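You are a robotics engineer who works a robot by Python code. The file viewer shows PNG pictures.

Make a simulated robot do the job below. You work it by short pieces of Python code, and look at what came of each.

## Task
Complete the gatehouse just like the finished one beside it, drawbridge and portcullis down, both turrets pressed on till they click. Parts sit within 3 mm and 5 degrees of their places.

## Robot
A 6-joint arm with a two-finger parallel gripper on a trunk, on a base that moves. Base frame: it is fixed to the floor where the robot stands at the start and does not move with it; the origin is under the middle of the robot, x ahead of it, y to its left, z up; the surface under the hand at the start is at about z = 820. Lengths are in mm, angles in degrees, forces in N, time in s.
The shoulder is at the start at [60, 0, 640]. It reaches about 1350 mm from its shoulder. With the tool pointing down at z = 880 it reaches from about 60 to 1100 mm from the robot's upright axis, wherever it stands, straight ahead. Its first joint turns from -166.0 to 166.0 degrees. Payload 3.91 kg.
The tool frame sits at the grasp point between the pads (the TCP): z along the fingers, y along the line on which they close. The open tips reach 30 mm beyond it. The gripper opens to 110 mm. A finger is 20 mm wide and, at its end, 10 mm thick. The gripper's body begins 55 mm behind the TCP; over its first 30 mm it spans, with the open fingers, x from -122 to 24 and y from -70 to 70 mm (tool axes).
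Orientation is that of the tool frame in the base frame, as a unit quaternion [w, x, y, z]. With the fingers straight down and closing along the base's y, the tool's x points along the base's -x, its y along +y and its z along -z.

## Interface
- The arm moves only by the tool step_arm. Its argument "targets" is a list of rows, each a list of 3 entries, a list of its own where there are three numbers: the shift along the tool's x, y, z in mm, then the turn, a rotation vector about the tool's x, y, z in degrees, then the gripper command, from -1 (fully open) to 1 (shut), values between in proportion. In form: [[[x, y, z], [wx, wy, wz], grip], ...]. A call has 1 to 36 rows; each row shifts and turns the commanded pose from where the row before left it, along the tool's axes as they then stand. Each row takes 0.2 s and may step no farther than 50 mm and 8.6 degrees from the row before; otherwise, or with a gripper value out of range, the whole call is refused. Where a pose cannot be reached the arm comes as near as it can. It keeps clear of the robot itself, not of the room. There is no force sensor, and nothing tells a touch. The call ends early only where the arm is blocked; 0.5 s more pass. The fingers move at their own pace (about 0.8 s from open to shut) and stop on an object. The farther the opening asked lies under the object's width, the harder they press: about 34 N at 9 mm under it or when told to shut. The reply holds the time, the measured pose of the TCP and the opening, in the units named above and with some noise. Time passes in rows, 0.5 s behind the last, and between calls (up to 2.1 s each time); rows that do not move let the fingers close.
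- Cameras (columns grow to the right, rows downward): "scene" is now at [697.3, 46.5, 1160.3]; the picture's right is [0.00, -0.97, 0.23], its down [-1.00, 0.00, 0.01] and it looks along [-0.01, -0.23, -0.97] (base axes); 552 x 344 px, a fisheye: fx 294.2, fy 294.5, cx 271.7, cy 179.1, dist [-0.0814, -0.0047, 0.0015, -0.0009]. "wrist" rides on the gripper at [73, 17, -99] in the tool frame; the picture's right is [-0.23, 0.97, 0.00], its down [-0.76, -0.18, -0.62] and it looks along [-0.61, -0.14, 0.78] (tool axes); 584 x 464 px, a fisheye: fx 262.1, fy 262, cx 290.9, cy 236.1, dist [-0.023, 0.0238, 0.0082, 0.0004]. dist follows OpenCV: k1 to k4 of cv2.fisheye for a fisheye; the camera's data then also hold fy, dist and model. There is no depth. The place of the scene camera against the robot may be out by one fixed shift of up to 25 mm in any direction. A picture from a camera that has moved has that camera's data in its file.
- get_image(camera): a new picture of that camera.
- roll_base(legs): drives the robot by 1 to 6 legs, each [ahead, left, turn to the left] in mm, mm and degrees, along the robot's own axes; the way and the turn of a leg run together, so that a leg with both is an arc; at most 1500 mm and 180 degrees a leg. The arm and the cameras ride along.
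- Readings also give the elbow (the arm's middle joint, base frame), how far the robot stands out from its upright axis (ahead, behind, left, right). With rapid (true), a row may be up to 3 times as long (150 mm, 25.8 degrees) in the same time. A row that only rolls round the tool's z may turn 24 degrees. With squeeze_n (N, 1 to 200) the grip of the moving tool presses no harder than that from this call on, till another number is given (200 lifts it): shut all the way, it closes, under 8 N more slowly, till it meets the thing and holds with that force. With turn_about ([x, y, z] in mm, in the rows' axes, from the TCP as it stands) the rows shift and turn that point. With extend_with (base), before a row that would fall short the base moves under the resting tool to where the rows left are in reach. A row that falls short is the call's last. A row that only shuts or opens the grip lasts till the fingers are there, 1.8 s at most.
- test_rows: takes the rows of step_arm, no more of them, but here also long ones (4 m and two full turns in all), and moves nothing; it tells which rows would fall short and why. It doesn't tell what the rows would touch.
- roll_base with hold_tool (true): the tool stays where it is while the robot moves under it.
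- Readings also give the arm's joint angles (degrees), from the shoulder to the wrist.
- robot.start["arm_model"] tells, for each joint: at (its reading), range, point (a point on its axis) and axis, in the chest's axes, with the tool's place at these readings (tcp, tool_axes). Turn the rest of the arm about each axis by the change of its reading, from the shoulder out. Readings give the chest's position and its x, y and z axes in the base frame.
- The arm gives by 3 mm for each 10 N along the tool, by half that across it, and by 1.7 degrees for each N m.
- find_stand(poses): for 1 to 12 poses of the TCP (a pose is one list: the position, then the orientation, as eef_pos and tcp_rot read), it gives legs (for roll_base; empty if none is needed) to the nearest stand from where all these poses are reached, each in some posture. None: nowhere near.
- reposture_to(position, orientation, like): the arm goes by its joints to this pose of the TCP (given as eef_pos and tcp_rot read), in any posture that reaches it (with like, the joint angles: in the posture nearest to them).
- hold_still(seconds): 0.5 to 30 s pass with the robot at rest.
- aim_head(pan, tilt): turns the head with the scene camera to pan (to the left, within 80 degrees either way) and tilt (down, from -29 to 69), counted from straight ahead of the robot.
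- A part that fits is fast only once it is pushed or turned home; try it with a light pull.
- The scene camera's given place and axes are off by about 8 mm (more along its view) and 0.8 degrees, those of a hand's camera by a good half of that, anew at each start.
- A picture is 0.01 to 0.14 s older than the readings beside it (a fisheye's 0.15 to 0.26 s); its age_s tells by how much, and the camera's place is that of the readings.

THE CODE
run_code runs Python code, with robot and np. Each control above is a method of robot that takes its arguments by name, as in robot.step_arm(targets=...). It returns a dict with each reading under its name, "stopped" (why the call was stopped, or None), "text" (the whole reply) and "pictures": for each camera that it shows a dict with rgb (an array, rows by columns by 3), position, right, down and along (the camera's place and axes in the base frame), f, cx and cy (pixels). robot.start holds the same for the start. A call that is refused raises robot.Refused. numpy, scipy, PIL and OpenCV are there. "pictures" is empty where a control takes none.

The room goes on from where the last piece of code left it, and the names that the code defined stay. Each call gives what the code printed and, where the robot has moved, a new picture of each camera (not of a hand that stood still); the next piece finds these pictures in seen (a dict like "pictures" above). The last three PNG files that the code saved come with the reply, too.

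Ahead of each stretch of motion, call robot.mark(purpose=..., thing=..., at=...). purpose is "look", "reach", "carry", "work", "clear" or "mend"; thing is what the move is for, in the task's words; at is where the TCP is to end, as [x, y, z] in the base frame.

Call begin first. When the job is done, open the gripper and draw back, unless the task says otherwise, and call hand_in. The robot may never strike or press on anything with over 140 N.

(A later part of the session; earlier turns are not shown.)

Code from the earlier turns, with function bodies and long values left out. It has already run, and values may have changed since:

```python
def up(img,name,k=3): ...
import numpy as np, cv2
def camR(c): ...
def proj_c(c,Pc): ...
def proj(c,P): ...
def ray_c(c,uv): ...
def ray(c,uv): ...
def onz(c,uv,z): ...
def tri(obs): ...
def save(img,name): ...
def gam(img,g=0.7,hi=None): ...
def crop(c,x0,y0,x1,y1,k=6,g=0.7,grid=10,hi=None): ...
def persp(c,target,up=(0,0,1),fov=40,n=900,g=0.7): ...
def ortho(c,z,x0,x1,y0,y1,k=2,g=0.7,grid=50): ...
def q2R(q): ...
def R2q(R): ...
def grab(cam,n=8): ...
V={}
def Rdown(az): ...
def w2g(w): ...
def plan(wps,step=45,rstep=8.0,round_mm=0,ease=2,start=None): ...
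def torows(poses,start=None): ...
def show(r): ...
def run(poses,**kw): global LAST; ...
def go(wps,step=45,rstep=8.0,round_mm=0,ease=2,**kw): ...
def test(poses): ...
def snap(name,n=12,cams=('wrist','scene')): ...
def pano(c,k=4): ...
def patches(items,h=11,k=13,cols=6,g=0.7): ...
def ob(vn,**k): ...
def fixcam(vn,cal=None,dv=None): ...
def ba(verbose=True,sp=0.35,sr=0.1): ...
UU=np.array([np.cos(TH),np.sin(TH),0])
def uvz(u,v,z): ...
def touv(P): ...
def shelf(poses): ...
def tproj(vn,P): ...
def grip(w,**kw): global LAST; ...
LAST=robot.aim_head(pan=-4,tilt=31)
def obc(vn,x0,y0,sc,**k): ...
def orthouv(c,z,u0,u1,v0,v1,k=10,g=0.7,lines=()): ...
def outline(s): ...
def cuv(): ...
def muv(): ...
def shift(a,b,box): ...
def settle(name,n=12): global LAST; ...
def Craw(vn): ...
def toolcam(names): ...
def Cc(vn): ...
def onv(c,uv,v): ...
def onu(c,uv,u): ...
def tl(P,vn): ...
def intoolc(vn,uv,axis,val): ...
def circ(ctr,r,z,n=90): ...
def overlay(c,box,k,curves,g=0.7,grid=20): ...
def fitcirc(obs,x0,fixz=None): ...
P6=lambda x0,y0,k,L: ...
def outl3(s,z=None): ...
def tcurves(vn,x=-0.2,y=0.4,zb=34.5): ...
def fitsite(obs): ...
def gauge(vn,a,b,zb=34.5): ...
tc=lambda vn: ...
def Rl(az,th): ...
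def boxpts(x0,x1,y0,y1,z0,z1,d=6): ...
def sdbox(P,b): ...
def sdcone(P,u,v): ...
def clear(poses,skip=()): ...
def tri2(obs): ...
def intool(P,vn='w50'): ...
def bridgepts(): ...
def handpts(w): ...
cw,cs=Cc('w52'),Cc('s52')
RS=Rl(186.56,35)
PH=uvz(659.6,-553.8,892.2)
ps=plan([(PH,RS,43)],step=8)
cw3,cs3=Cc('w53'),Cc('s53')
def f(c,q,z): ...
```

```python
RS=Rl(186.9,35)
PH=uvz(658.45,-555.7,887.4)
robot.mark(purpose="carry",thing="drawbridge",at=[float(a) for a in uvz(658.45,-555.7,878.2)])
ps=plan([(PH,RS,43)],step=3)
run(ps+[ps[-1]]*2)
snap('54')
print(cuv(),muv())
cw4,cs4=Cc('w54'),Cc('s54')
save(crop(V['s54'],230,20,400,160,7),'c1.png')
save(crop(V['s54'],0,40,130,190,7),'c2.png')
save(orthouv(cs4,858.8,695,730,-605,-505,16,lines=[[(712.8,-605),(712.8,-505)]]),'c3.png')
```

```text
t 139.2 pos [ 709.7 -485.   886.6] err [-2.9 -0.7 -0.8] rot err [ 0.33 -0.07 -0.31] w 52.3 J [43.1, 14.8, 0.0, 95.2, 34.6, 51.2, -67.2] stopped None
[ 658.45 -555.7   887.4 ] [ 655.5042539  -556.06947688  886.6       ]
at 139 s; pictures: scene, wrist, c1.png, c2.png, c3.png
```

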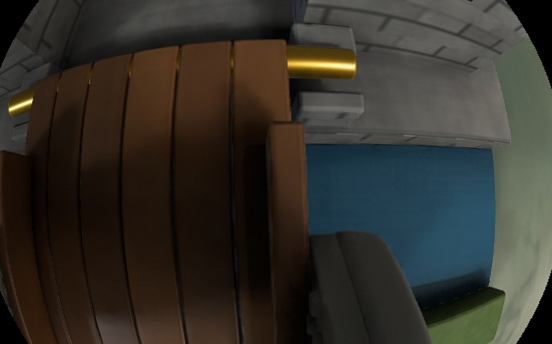

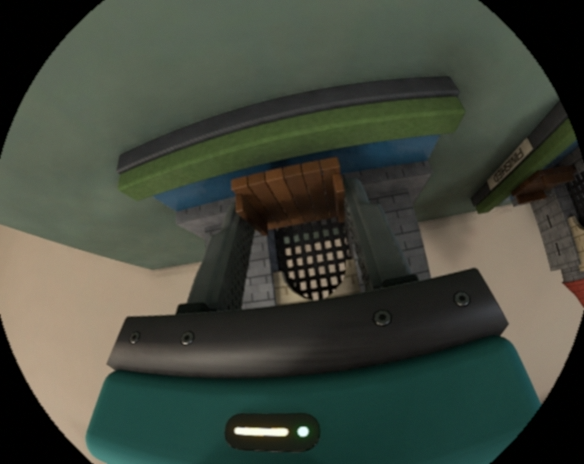

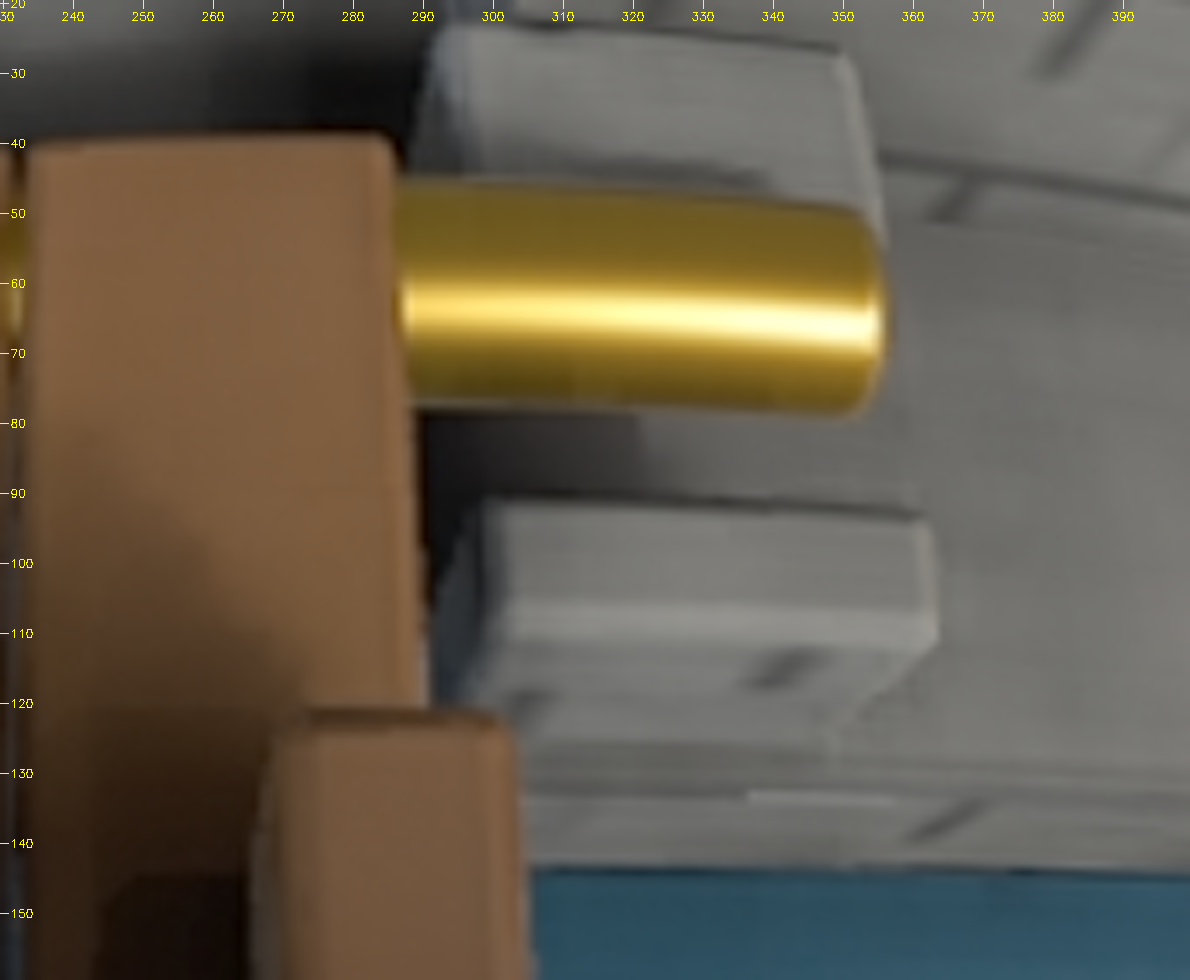

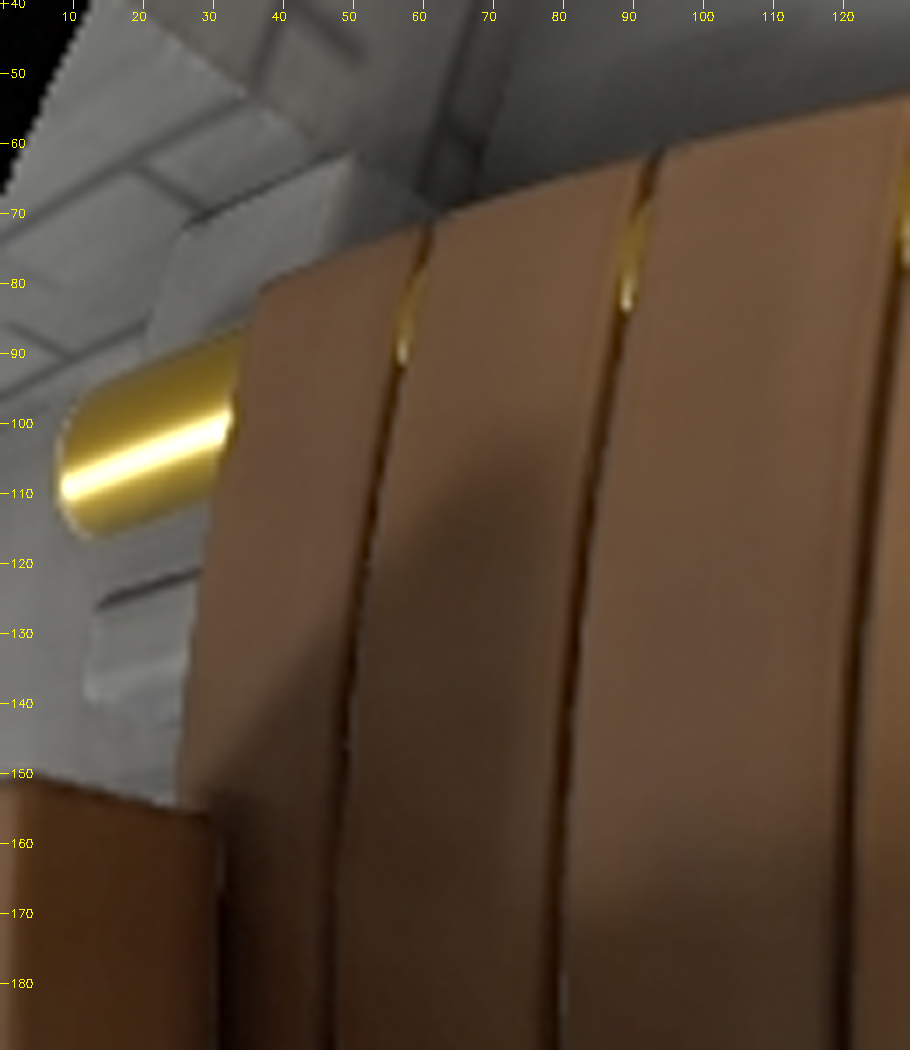

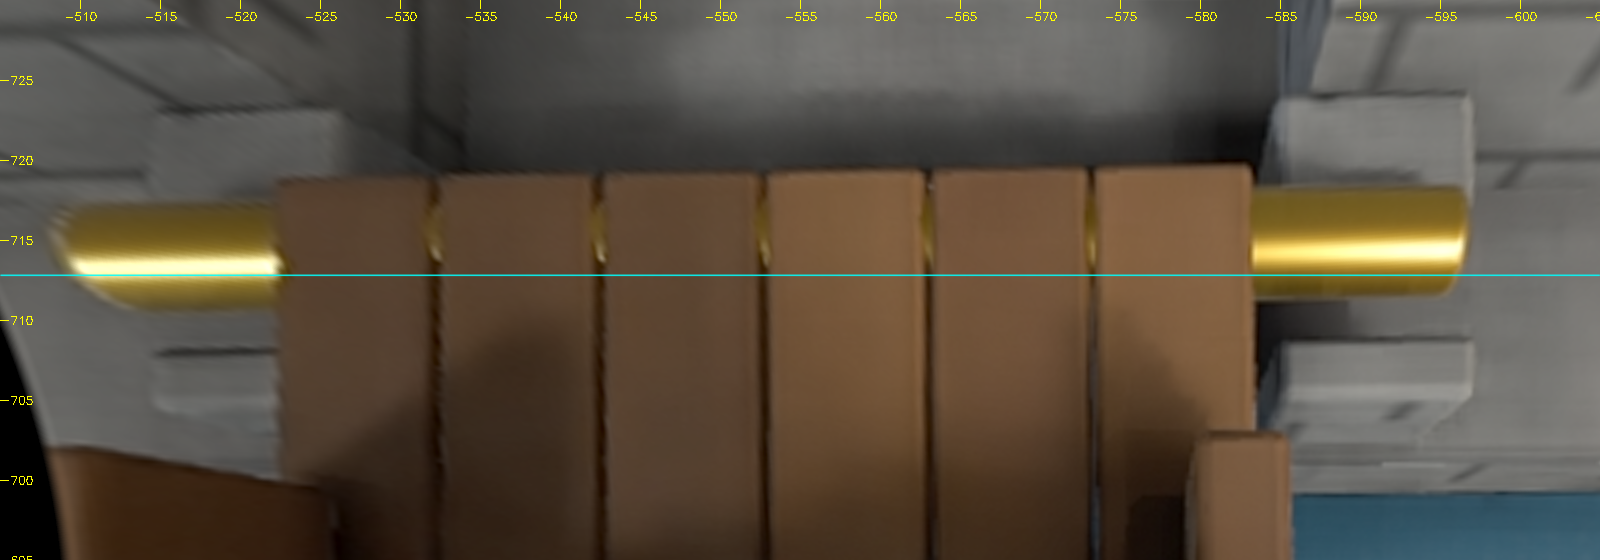

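```python
print('axle',f(cs4,(349.5,64),861.8),f(cs4,(12,105.5),861.8),'deck',f(cs4,(286,39),864.4),f(cs4,(36.5,80.5),864.4))
for z in (858.8,859.8):
    print(z,'rear far R',f(cs4,(292.5,23),z),f(cs4,(351,26.5),z),'L',f(cs4,(26.5,71.5),z),f(cs4,(50,61),z),'front far R',f(cs4,(298,90.5),z),f(cs4,(362,92.5),z),'L',f(cs4,(13.5,125.5),z))
print('tower base',f(cs4,(380,53.5),849.8),'front base',f(cs4,(347,128),849.8),'front near top',f(cs4,(363,111),858.8))
```

```text
axle (713.3, -594.2) (712.5, -515.7) deck (716.2, -582.6) (715.4, -528.7)
858.8 rear far R (723.8, -584.8) (724.2, -597.0) L (723.1, -515.3) (723.3, -526.1) front far R (708.7, -585.0) (709.0, -597.1) L (708.0, -514.8)
859.8 rear far R (723.1, -584.6) (723.5, -596.6) L (722.4, -516.6) (722.6, -527.2) front far R (708.3, -584.8) (708.6, -596.7) L (707.6, -516.1)
tower base (723.6, -607.2) front base (704.2, -596.5) front near top (705.3, -596.9)
at 139 s; pictures: none, as the robot has not moved
```

```python
PF=uvz(657.75,-555.85,878.2)
robot.mark(purpose="carry",thing="drawbridge",at=[float(a) for a in PF])
ps=[(uvz(657.85,-555.8,z),RS,43) for z in (885.6,883.2,880.8,879.2)]+[(PF,RS,43)]*3
run(ps)
snap('55')
print(cuv(),muv())
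cw5,cs5=Cc('w55'),Cc('s55')
save(crop(V['s55'],230,0,400,140,7),'c1.png')
save(crop(V['s55'],0,30,130,180,7),'c2.png')
save(crop(V['w55'],200,130,380,250,7),'c3.png')
```

```text
t 140.7 pos [ 709.7 -484.5  878.4] err [-2.2  0.   0.2] rot err [ 0.33 -0.07 -0.31] w 52.3 J [43.2, 15.0, 0.0, 95.9, 35.1, 50.4, -68.0] stopped None
[ 657.75 -555.85  878.2 ] [ 655.55617096 -555.57217957  878.4       ]
at 141 s; pictures: scene, wrist, c1.png, c2.png, c3.png
```

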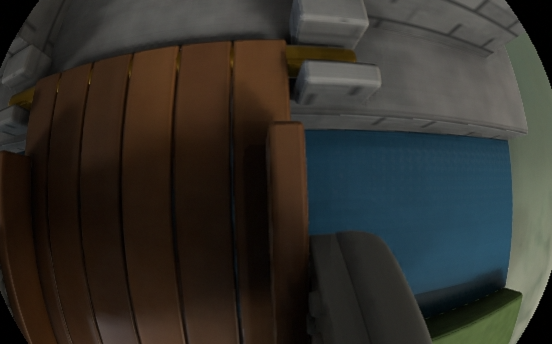

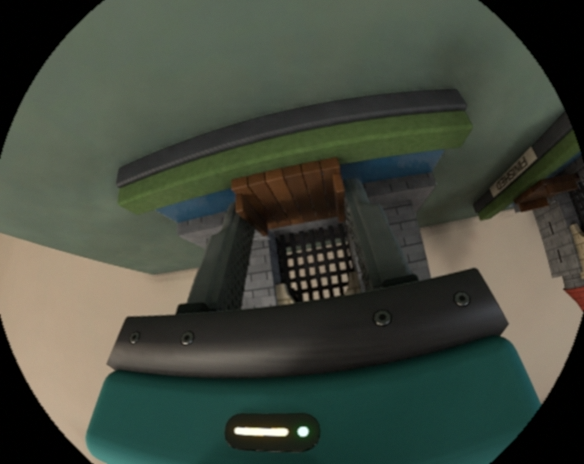

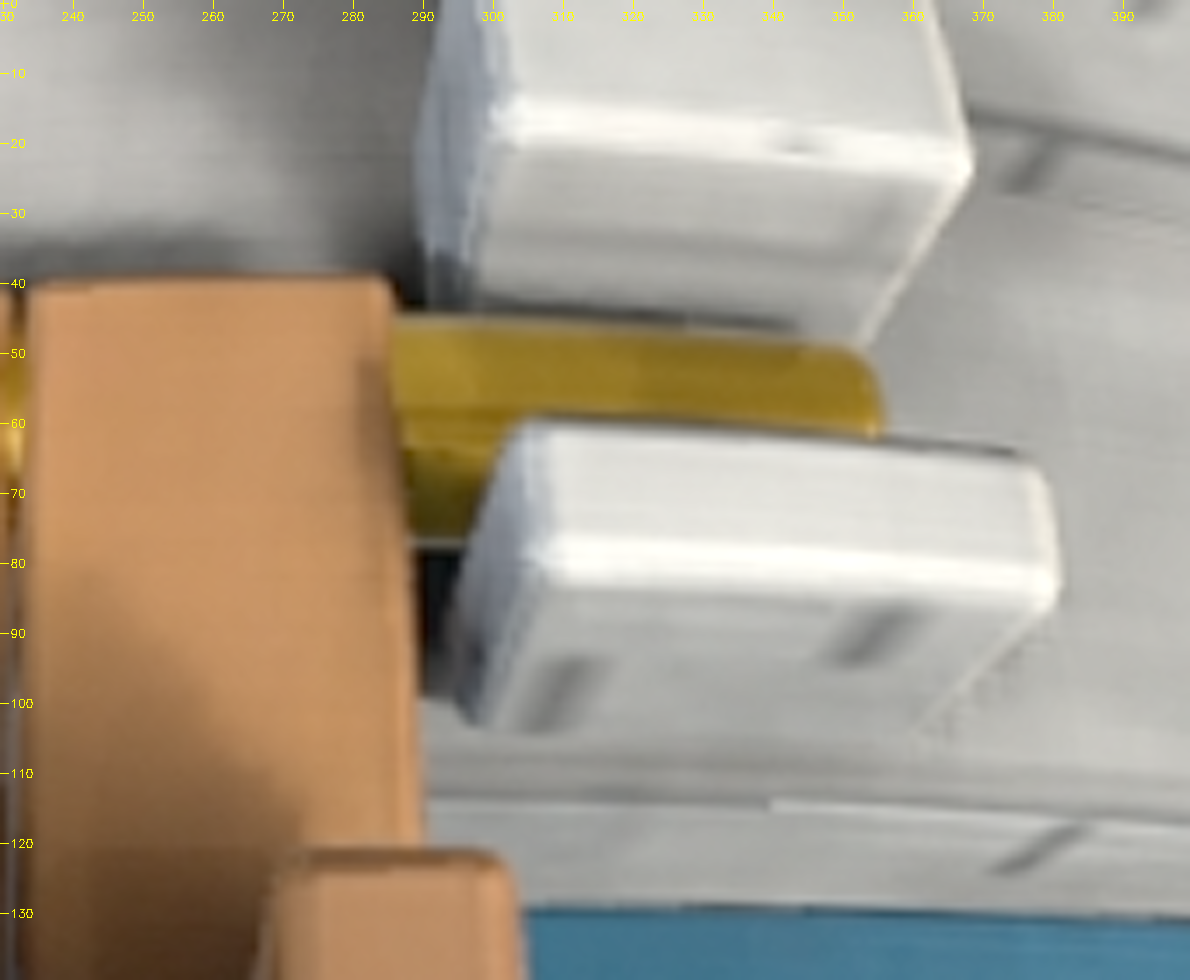

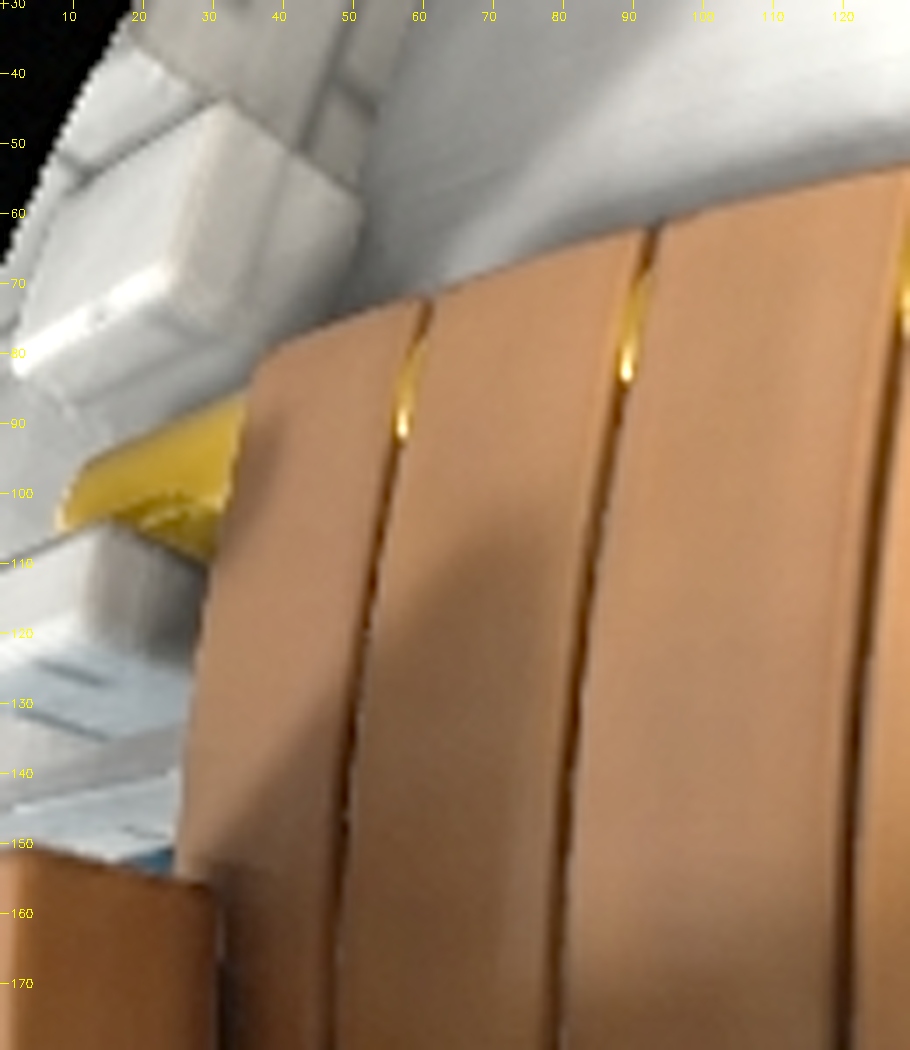

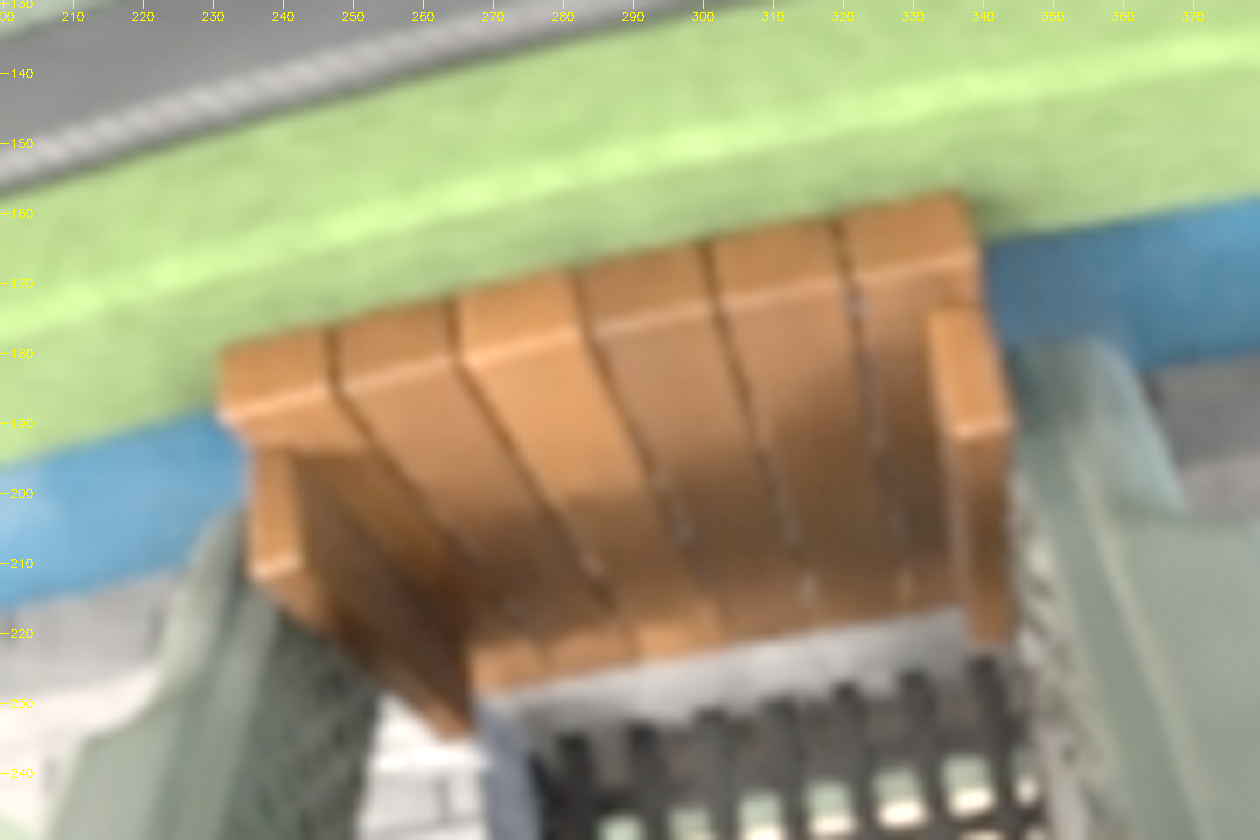

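```python
save(np.hstack([crop(V['s55'],480,100,550,165,10),crop(V['s55'],470,265,540,330,10)]),'c1.png')
save(crop(V['w55'],110,160,230,260,10),'c2.png')
print('axle',f(cs5,(349.5,64),852.6),f(cs5,(12,105.5),852.6))
for z in (857.8,858.8,859.8):
    print(z,'front far R',f(cs5,(302,59.5),z),f(cs5,(378,65),z),'rear near R',f(cs5,(297,20),z),f(cs5,(368.5,24),z),'L',f(cs5,(1.5,83),z),f(cs5,(25,69),z),'L far',f(cs5,(9,56),z),f(cs5,(31.5,43.5),z))
```

```text
axle (712.6, -594.3) (711.8, -515.9)
857.8 front far R (710.1, -584.7) (710.3, -597.5) rear near R (718.0, -584.4) (718.9, -597.3) L (717.1, -513.0) (717.6, -525.0) L far (725.2, -512.1) (724.9, -523.8)
858.8 front far R (709.5, -584.5) (709.7, -597.0) rear near R (717.3, -584.3) (718.1, -596.8) L (716.4, -514.6) (716.9, -526.3) L far (724.3, -513.8) (724.0, -525.2)
859.8 front far R (709.0, -584.4) (709.2, -596.5) rear near R (716.5, -584.1) (717.4, -596.3) L (715.7, -516.2) (716.2, -527.6) L far (723.4, -515.4) (723.1, -526.5)
at 141 s; pictures: c1.png, c2.png
```

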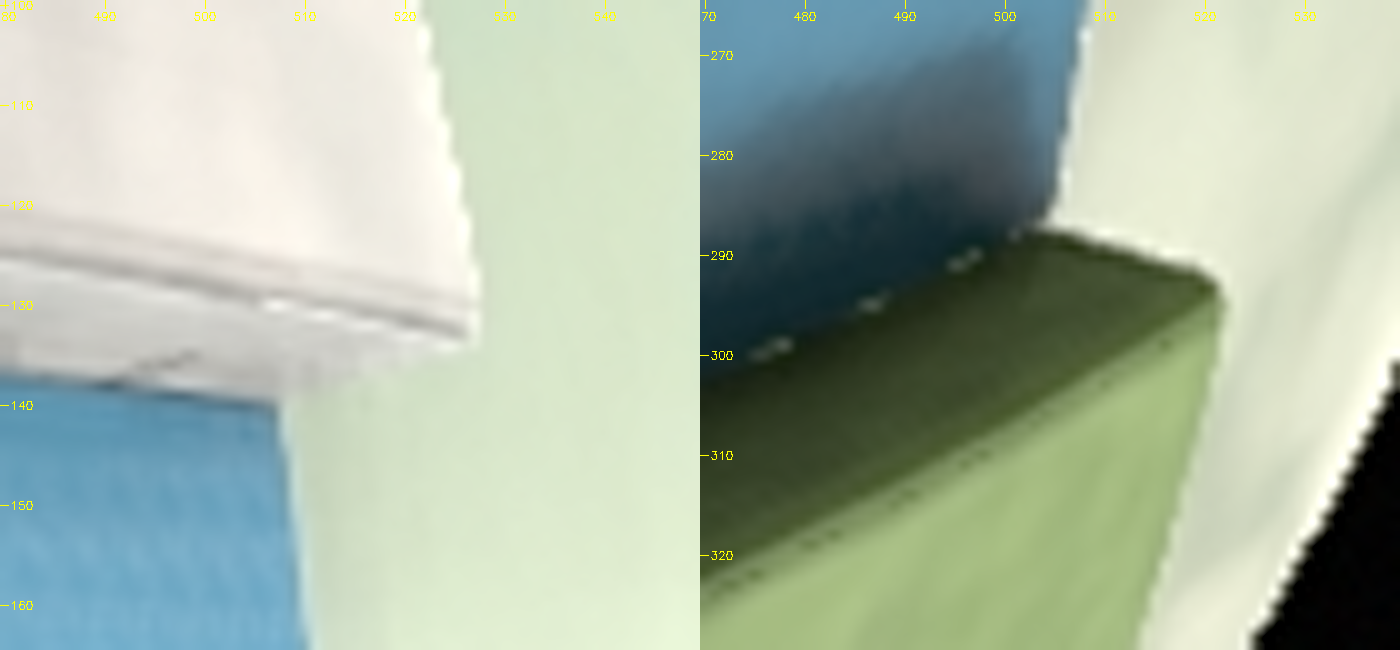

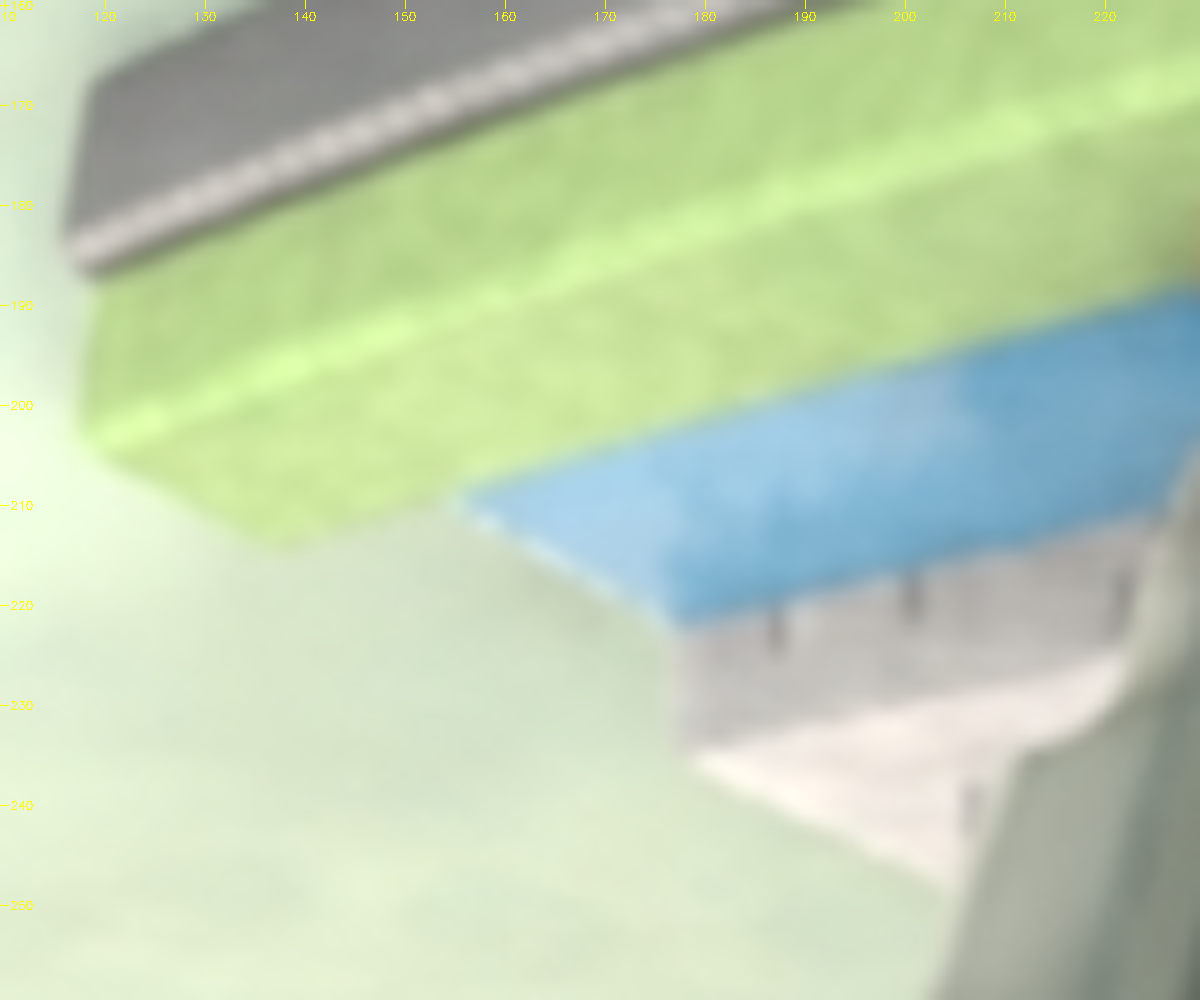

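```python
PE=uvz(578,-550,1005)
robot.mark(purpose="clear",thing="drawbridge",at=[float(a) for a in PE])
grip(63)
snap('56')
ps=plan([(uvz(640,-555.8,910),RS,63),(PE,RS,110)],step=35,round_mm=10)
print(clear(ps[1:]),shelf(ps))
run(ps+[ps[-1]]*3)
snap('57')
print(cuv(),muv())
save(crop(V['s56'],230,0,400,140,7),'c1.png')
save(persp(Cc('w57'),uvz(730,-555,920),fov=62),'c2.png')
save(orthouv(Cc('s57'),855,625,745,-640,-470,8),'c3.png')
```

```text
t 141.5 pos [ 709.4 -484.5  878. ] err [-2.5  0.  -0.2] rot err [ 0.43  0.04 -0.27] w 63.3 J [43.2, 15.0, 0.0, 95.9, 35.0, 50.5, -68.0] stopped None
{('body', 'tR'): np.float64(33.7), ('bridge', 'site'): np.float64(18.3)} 280.9
t 143.5 pos [ 631.  -487.7 1003.4] err [-1.  -0.7 -1.6] rot err [ 0.11  0.02 -0.37] w 109.9 J [48.0, 7.8, 0.0, 91.9, 32.1, 62.3, -65.3] stopped None
[ 578. -550. 1005.] [ 576.94930455 -550.5831363  1003.4       ]
at 144 s; pictures: scene, wrist, c1.png, c2.png, c3.png
```

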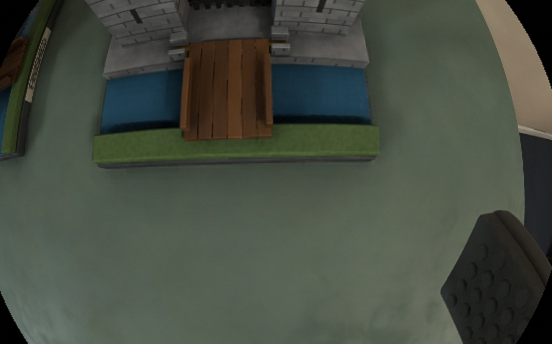

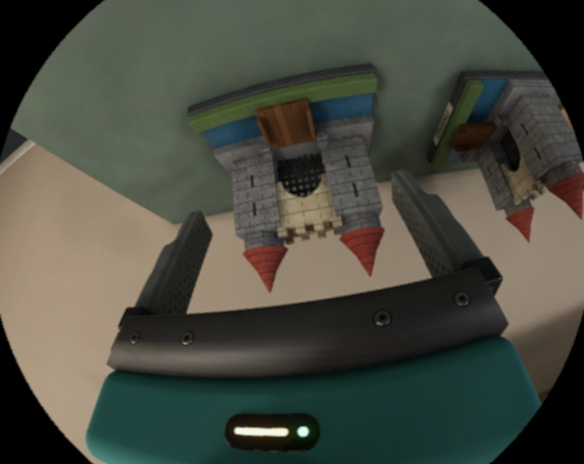

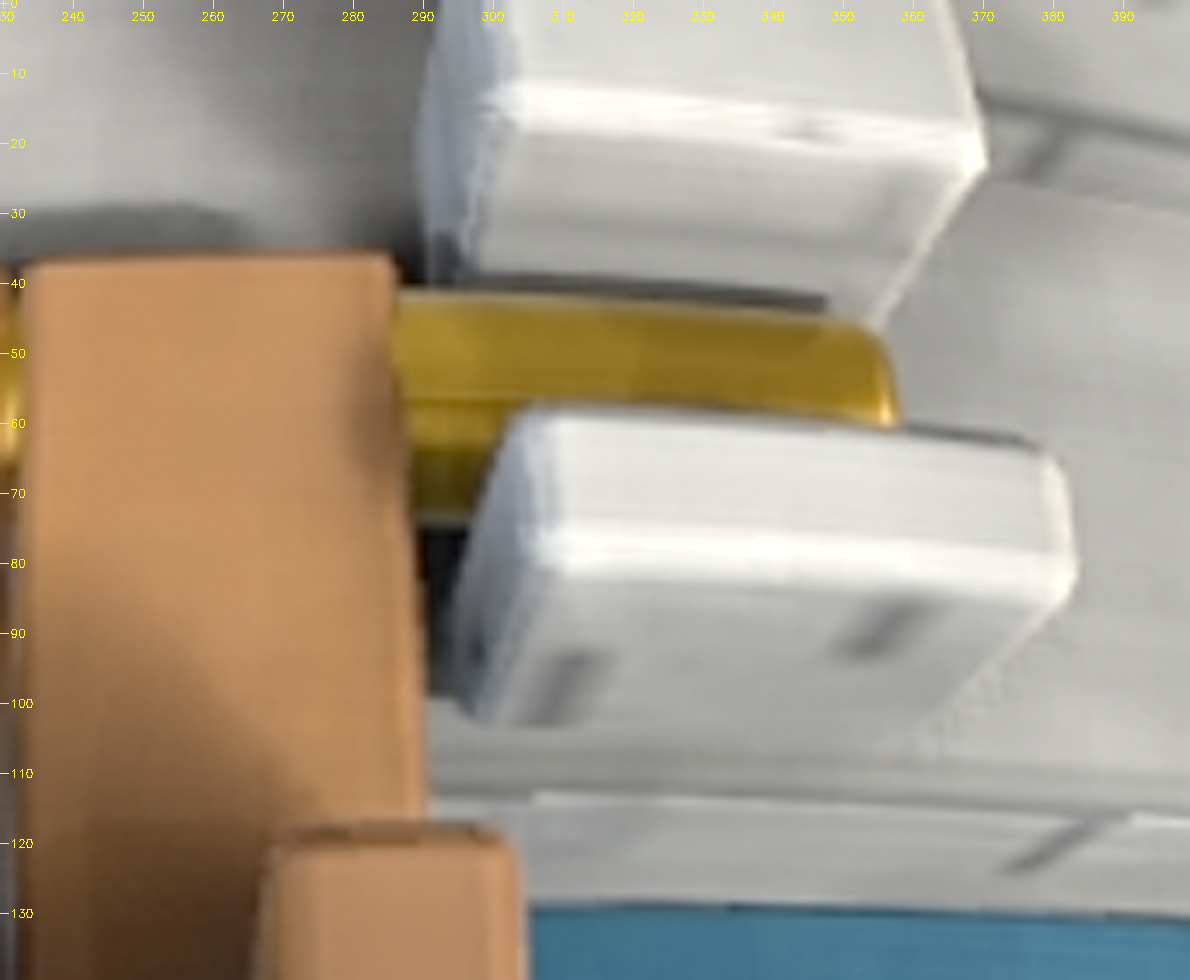

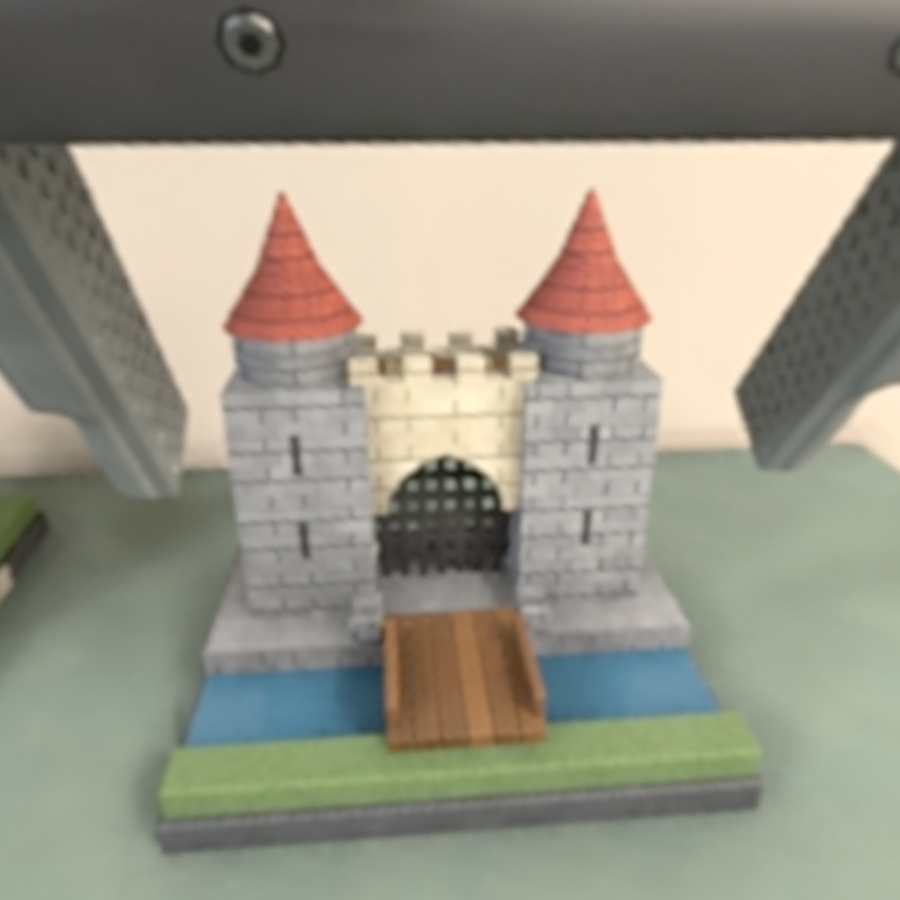

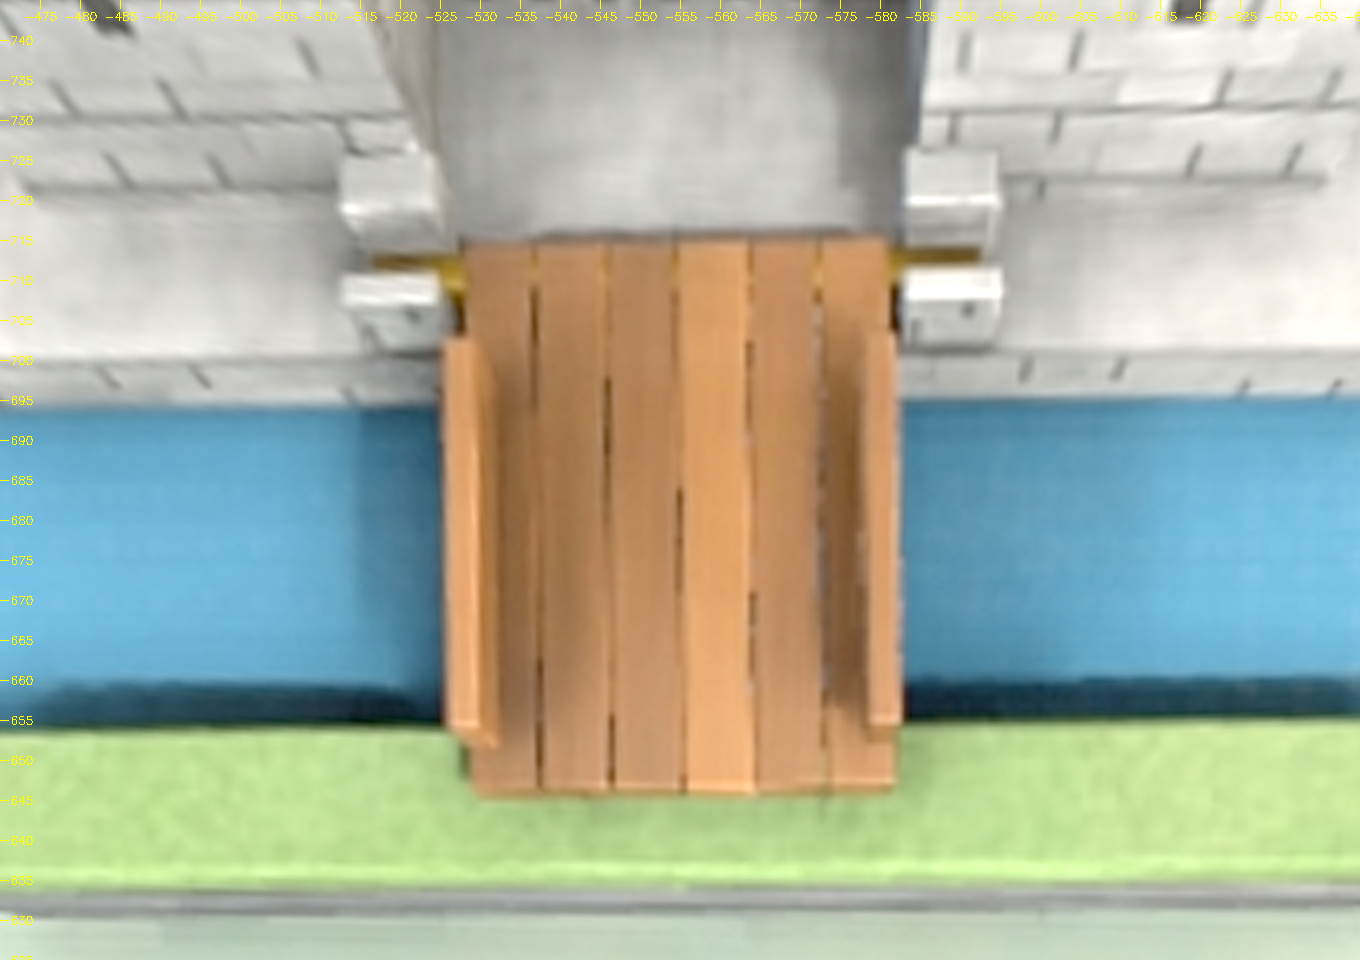

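```python
cw7=Cc('w57')
a=persp(cw7,uvz(730,-555,925),fov=46,n=800); b=persp(cw7,uvz(744,-245,925),fov=36,n=800)
save(np.hstack([a,b]),'c1.png')
a=persp(Cc('w52'),uvz(744,-255,890),fov=36,n=800); b=persp(Cc('w50'),uvz(744,-222,900),fov=50,n=800)
save(np.hstack([a,b]),'c2.png')
save(crop(V['w57'],230,195,400,300,8),'c3.png')
```

```text
at 144 s; pictures: c1.png, c2.png, c3.png
```

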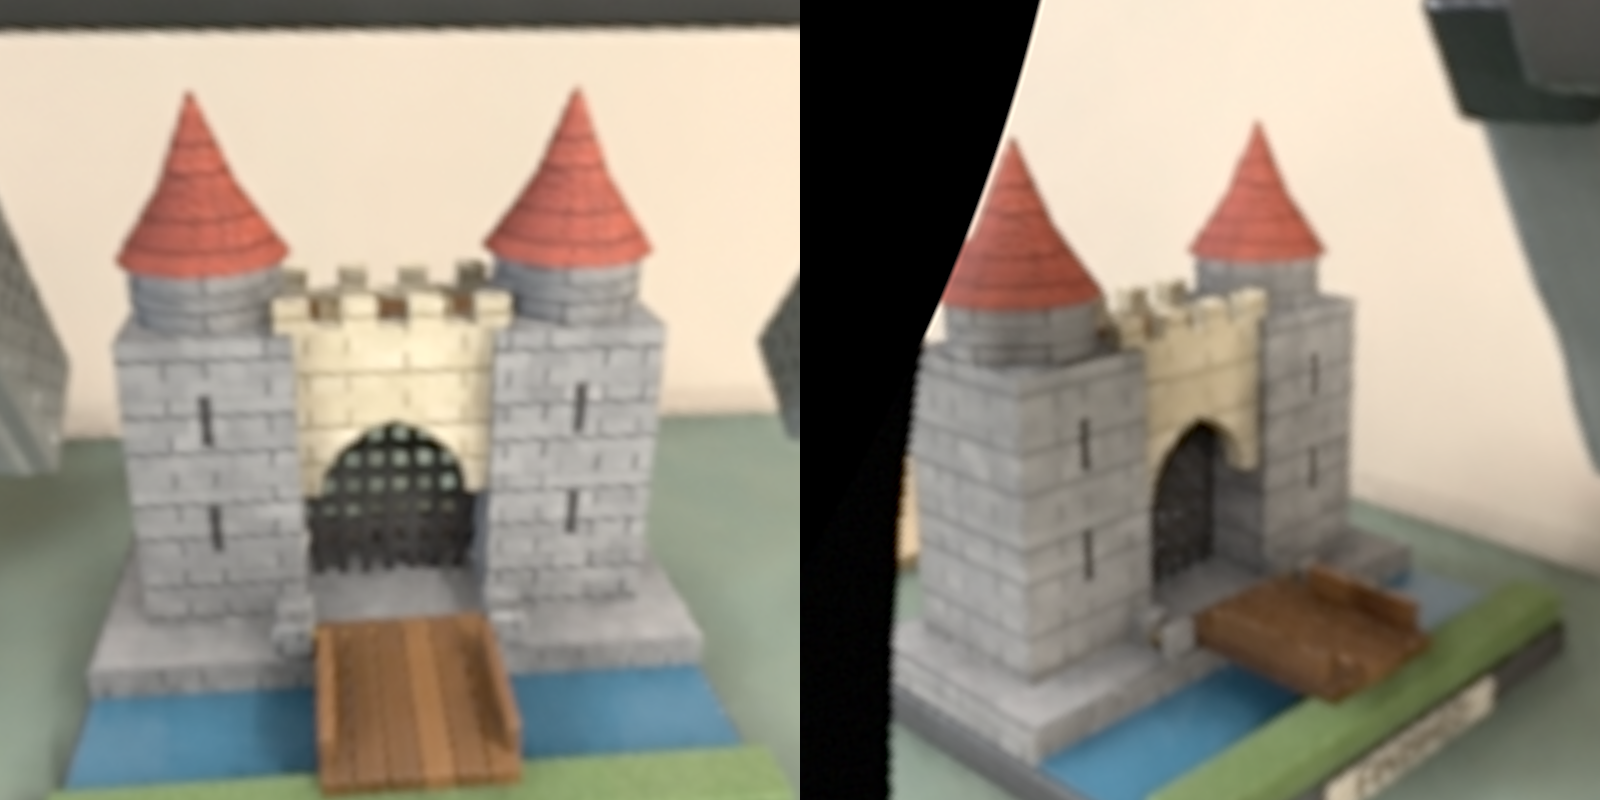

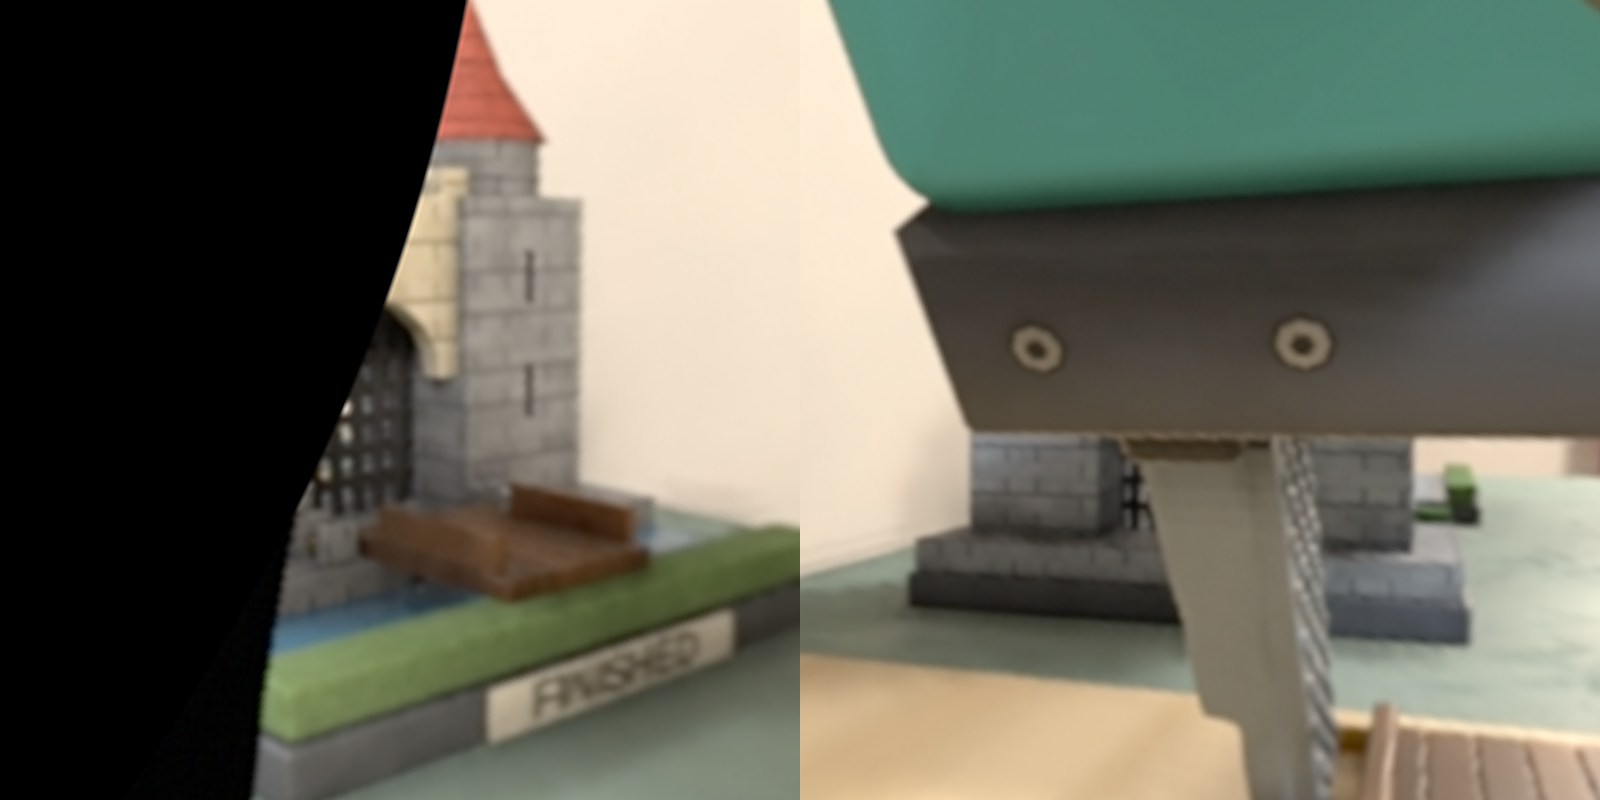

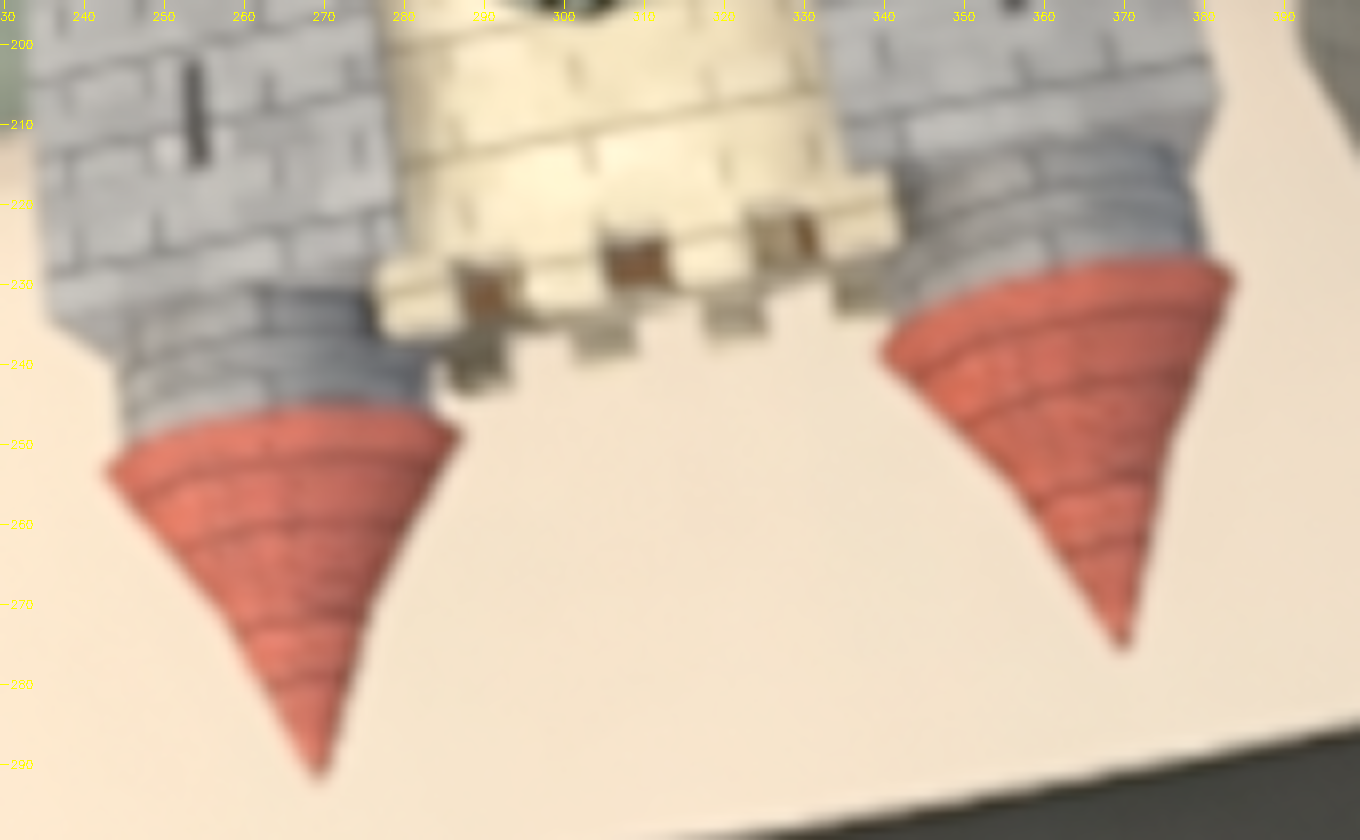

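```python
def onU(c,q,u):
    d=ray(c,np.array(q,float)); o=c['position']; t=(u-o@UU)/(d@UU); return np.round(touv(o+t*d),1)
print('tips',onU(cw7,(269.3,292.5),752),onU(cw7,(370,276.5),752))
print('tower top front corners',onU(cw7,(235.5,234.5),722.5),onU(cw7,(382.3,207.5),722.5))
print('wall lug bottoms',onU(cw7,(277,227.5),728),onU(cw7,(341,216),728))
print(LAST['gripper_width'],LAST['stopped'])
```

```text
tips [ 752.  -610.3 1016.7] [ 752.  -494.8 1016.6]
tower top front corners [ 722.5 -634.8  950.4] [ 722.5 -470.4  949.6]
wall lug bottoms [ 728.  -587.5  949.3] [ 728.  -516.3  949.2]
109.9 None
at 144 s; pictures: none, as the robot has not moved
```

Request:
hand_in()

```text
Handed in.
```

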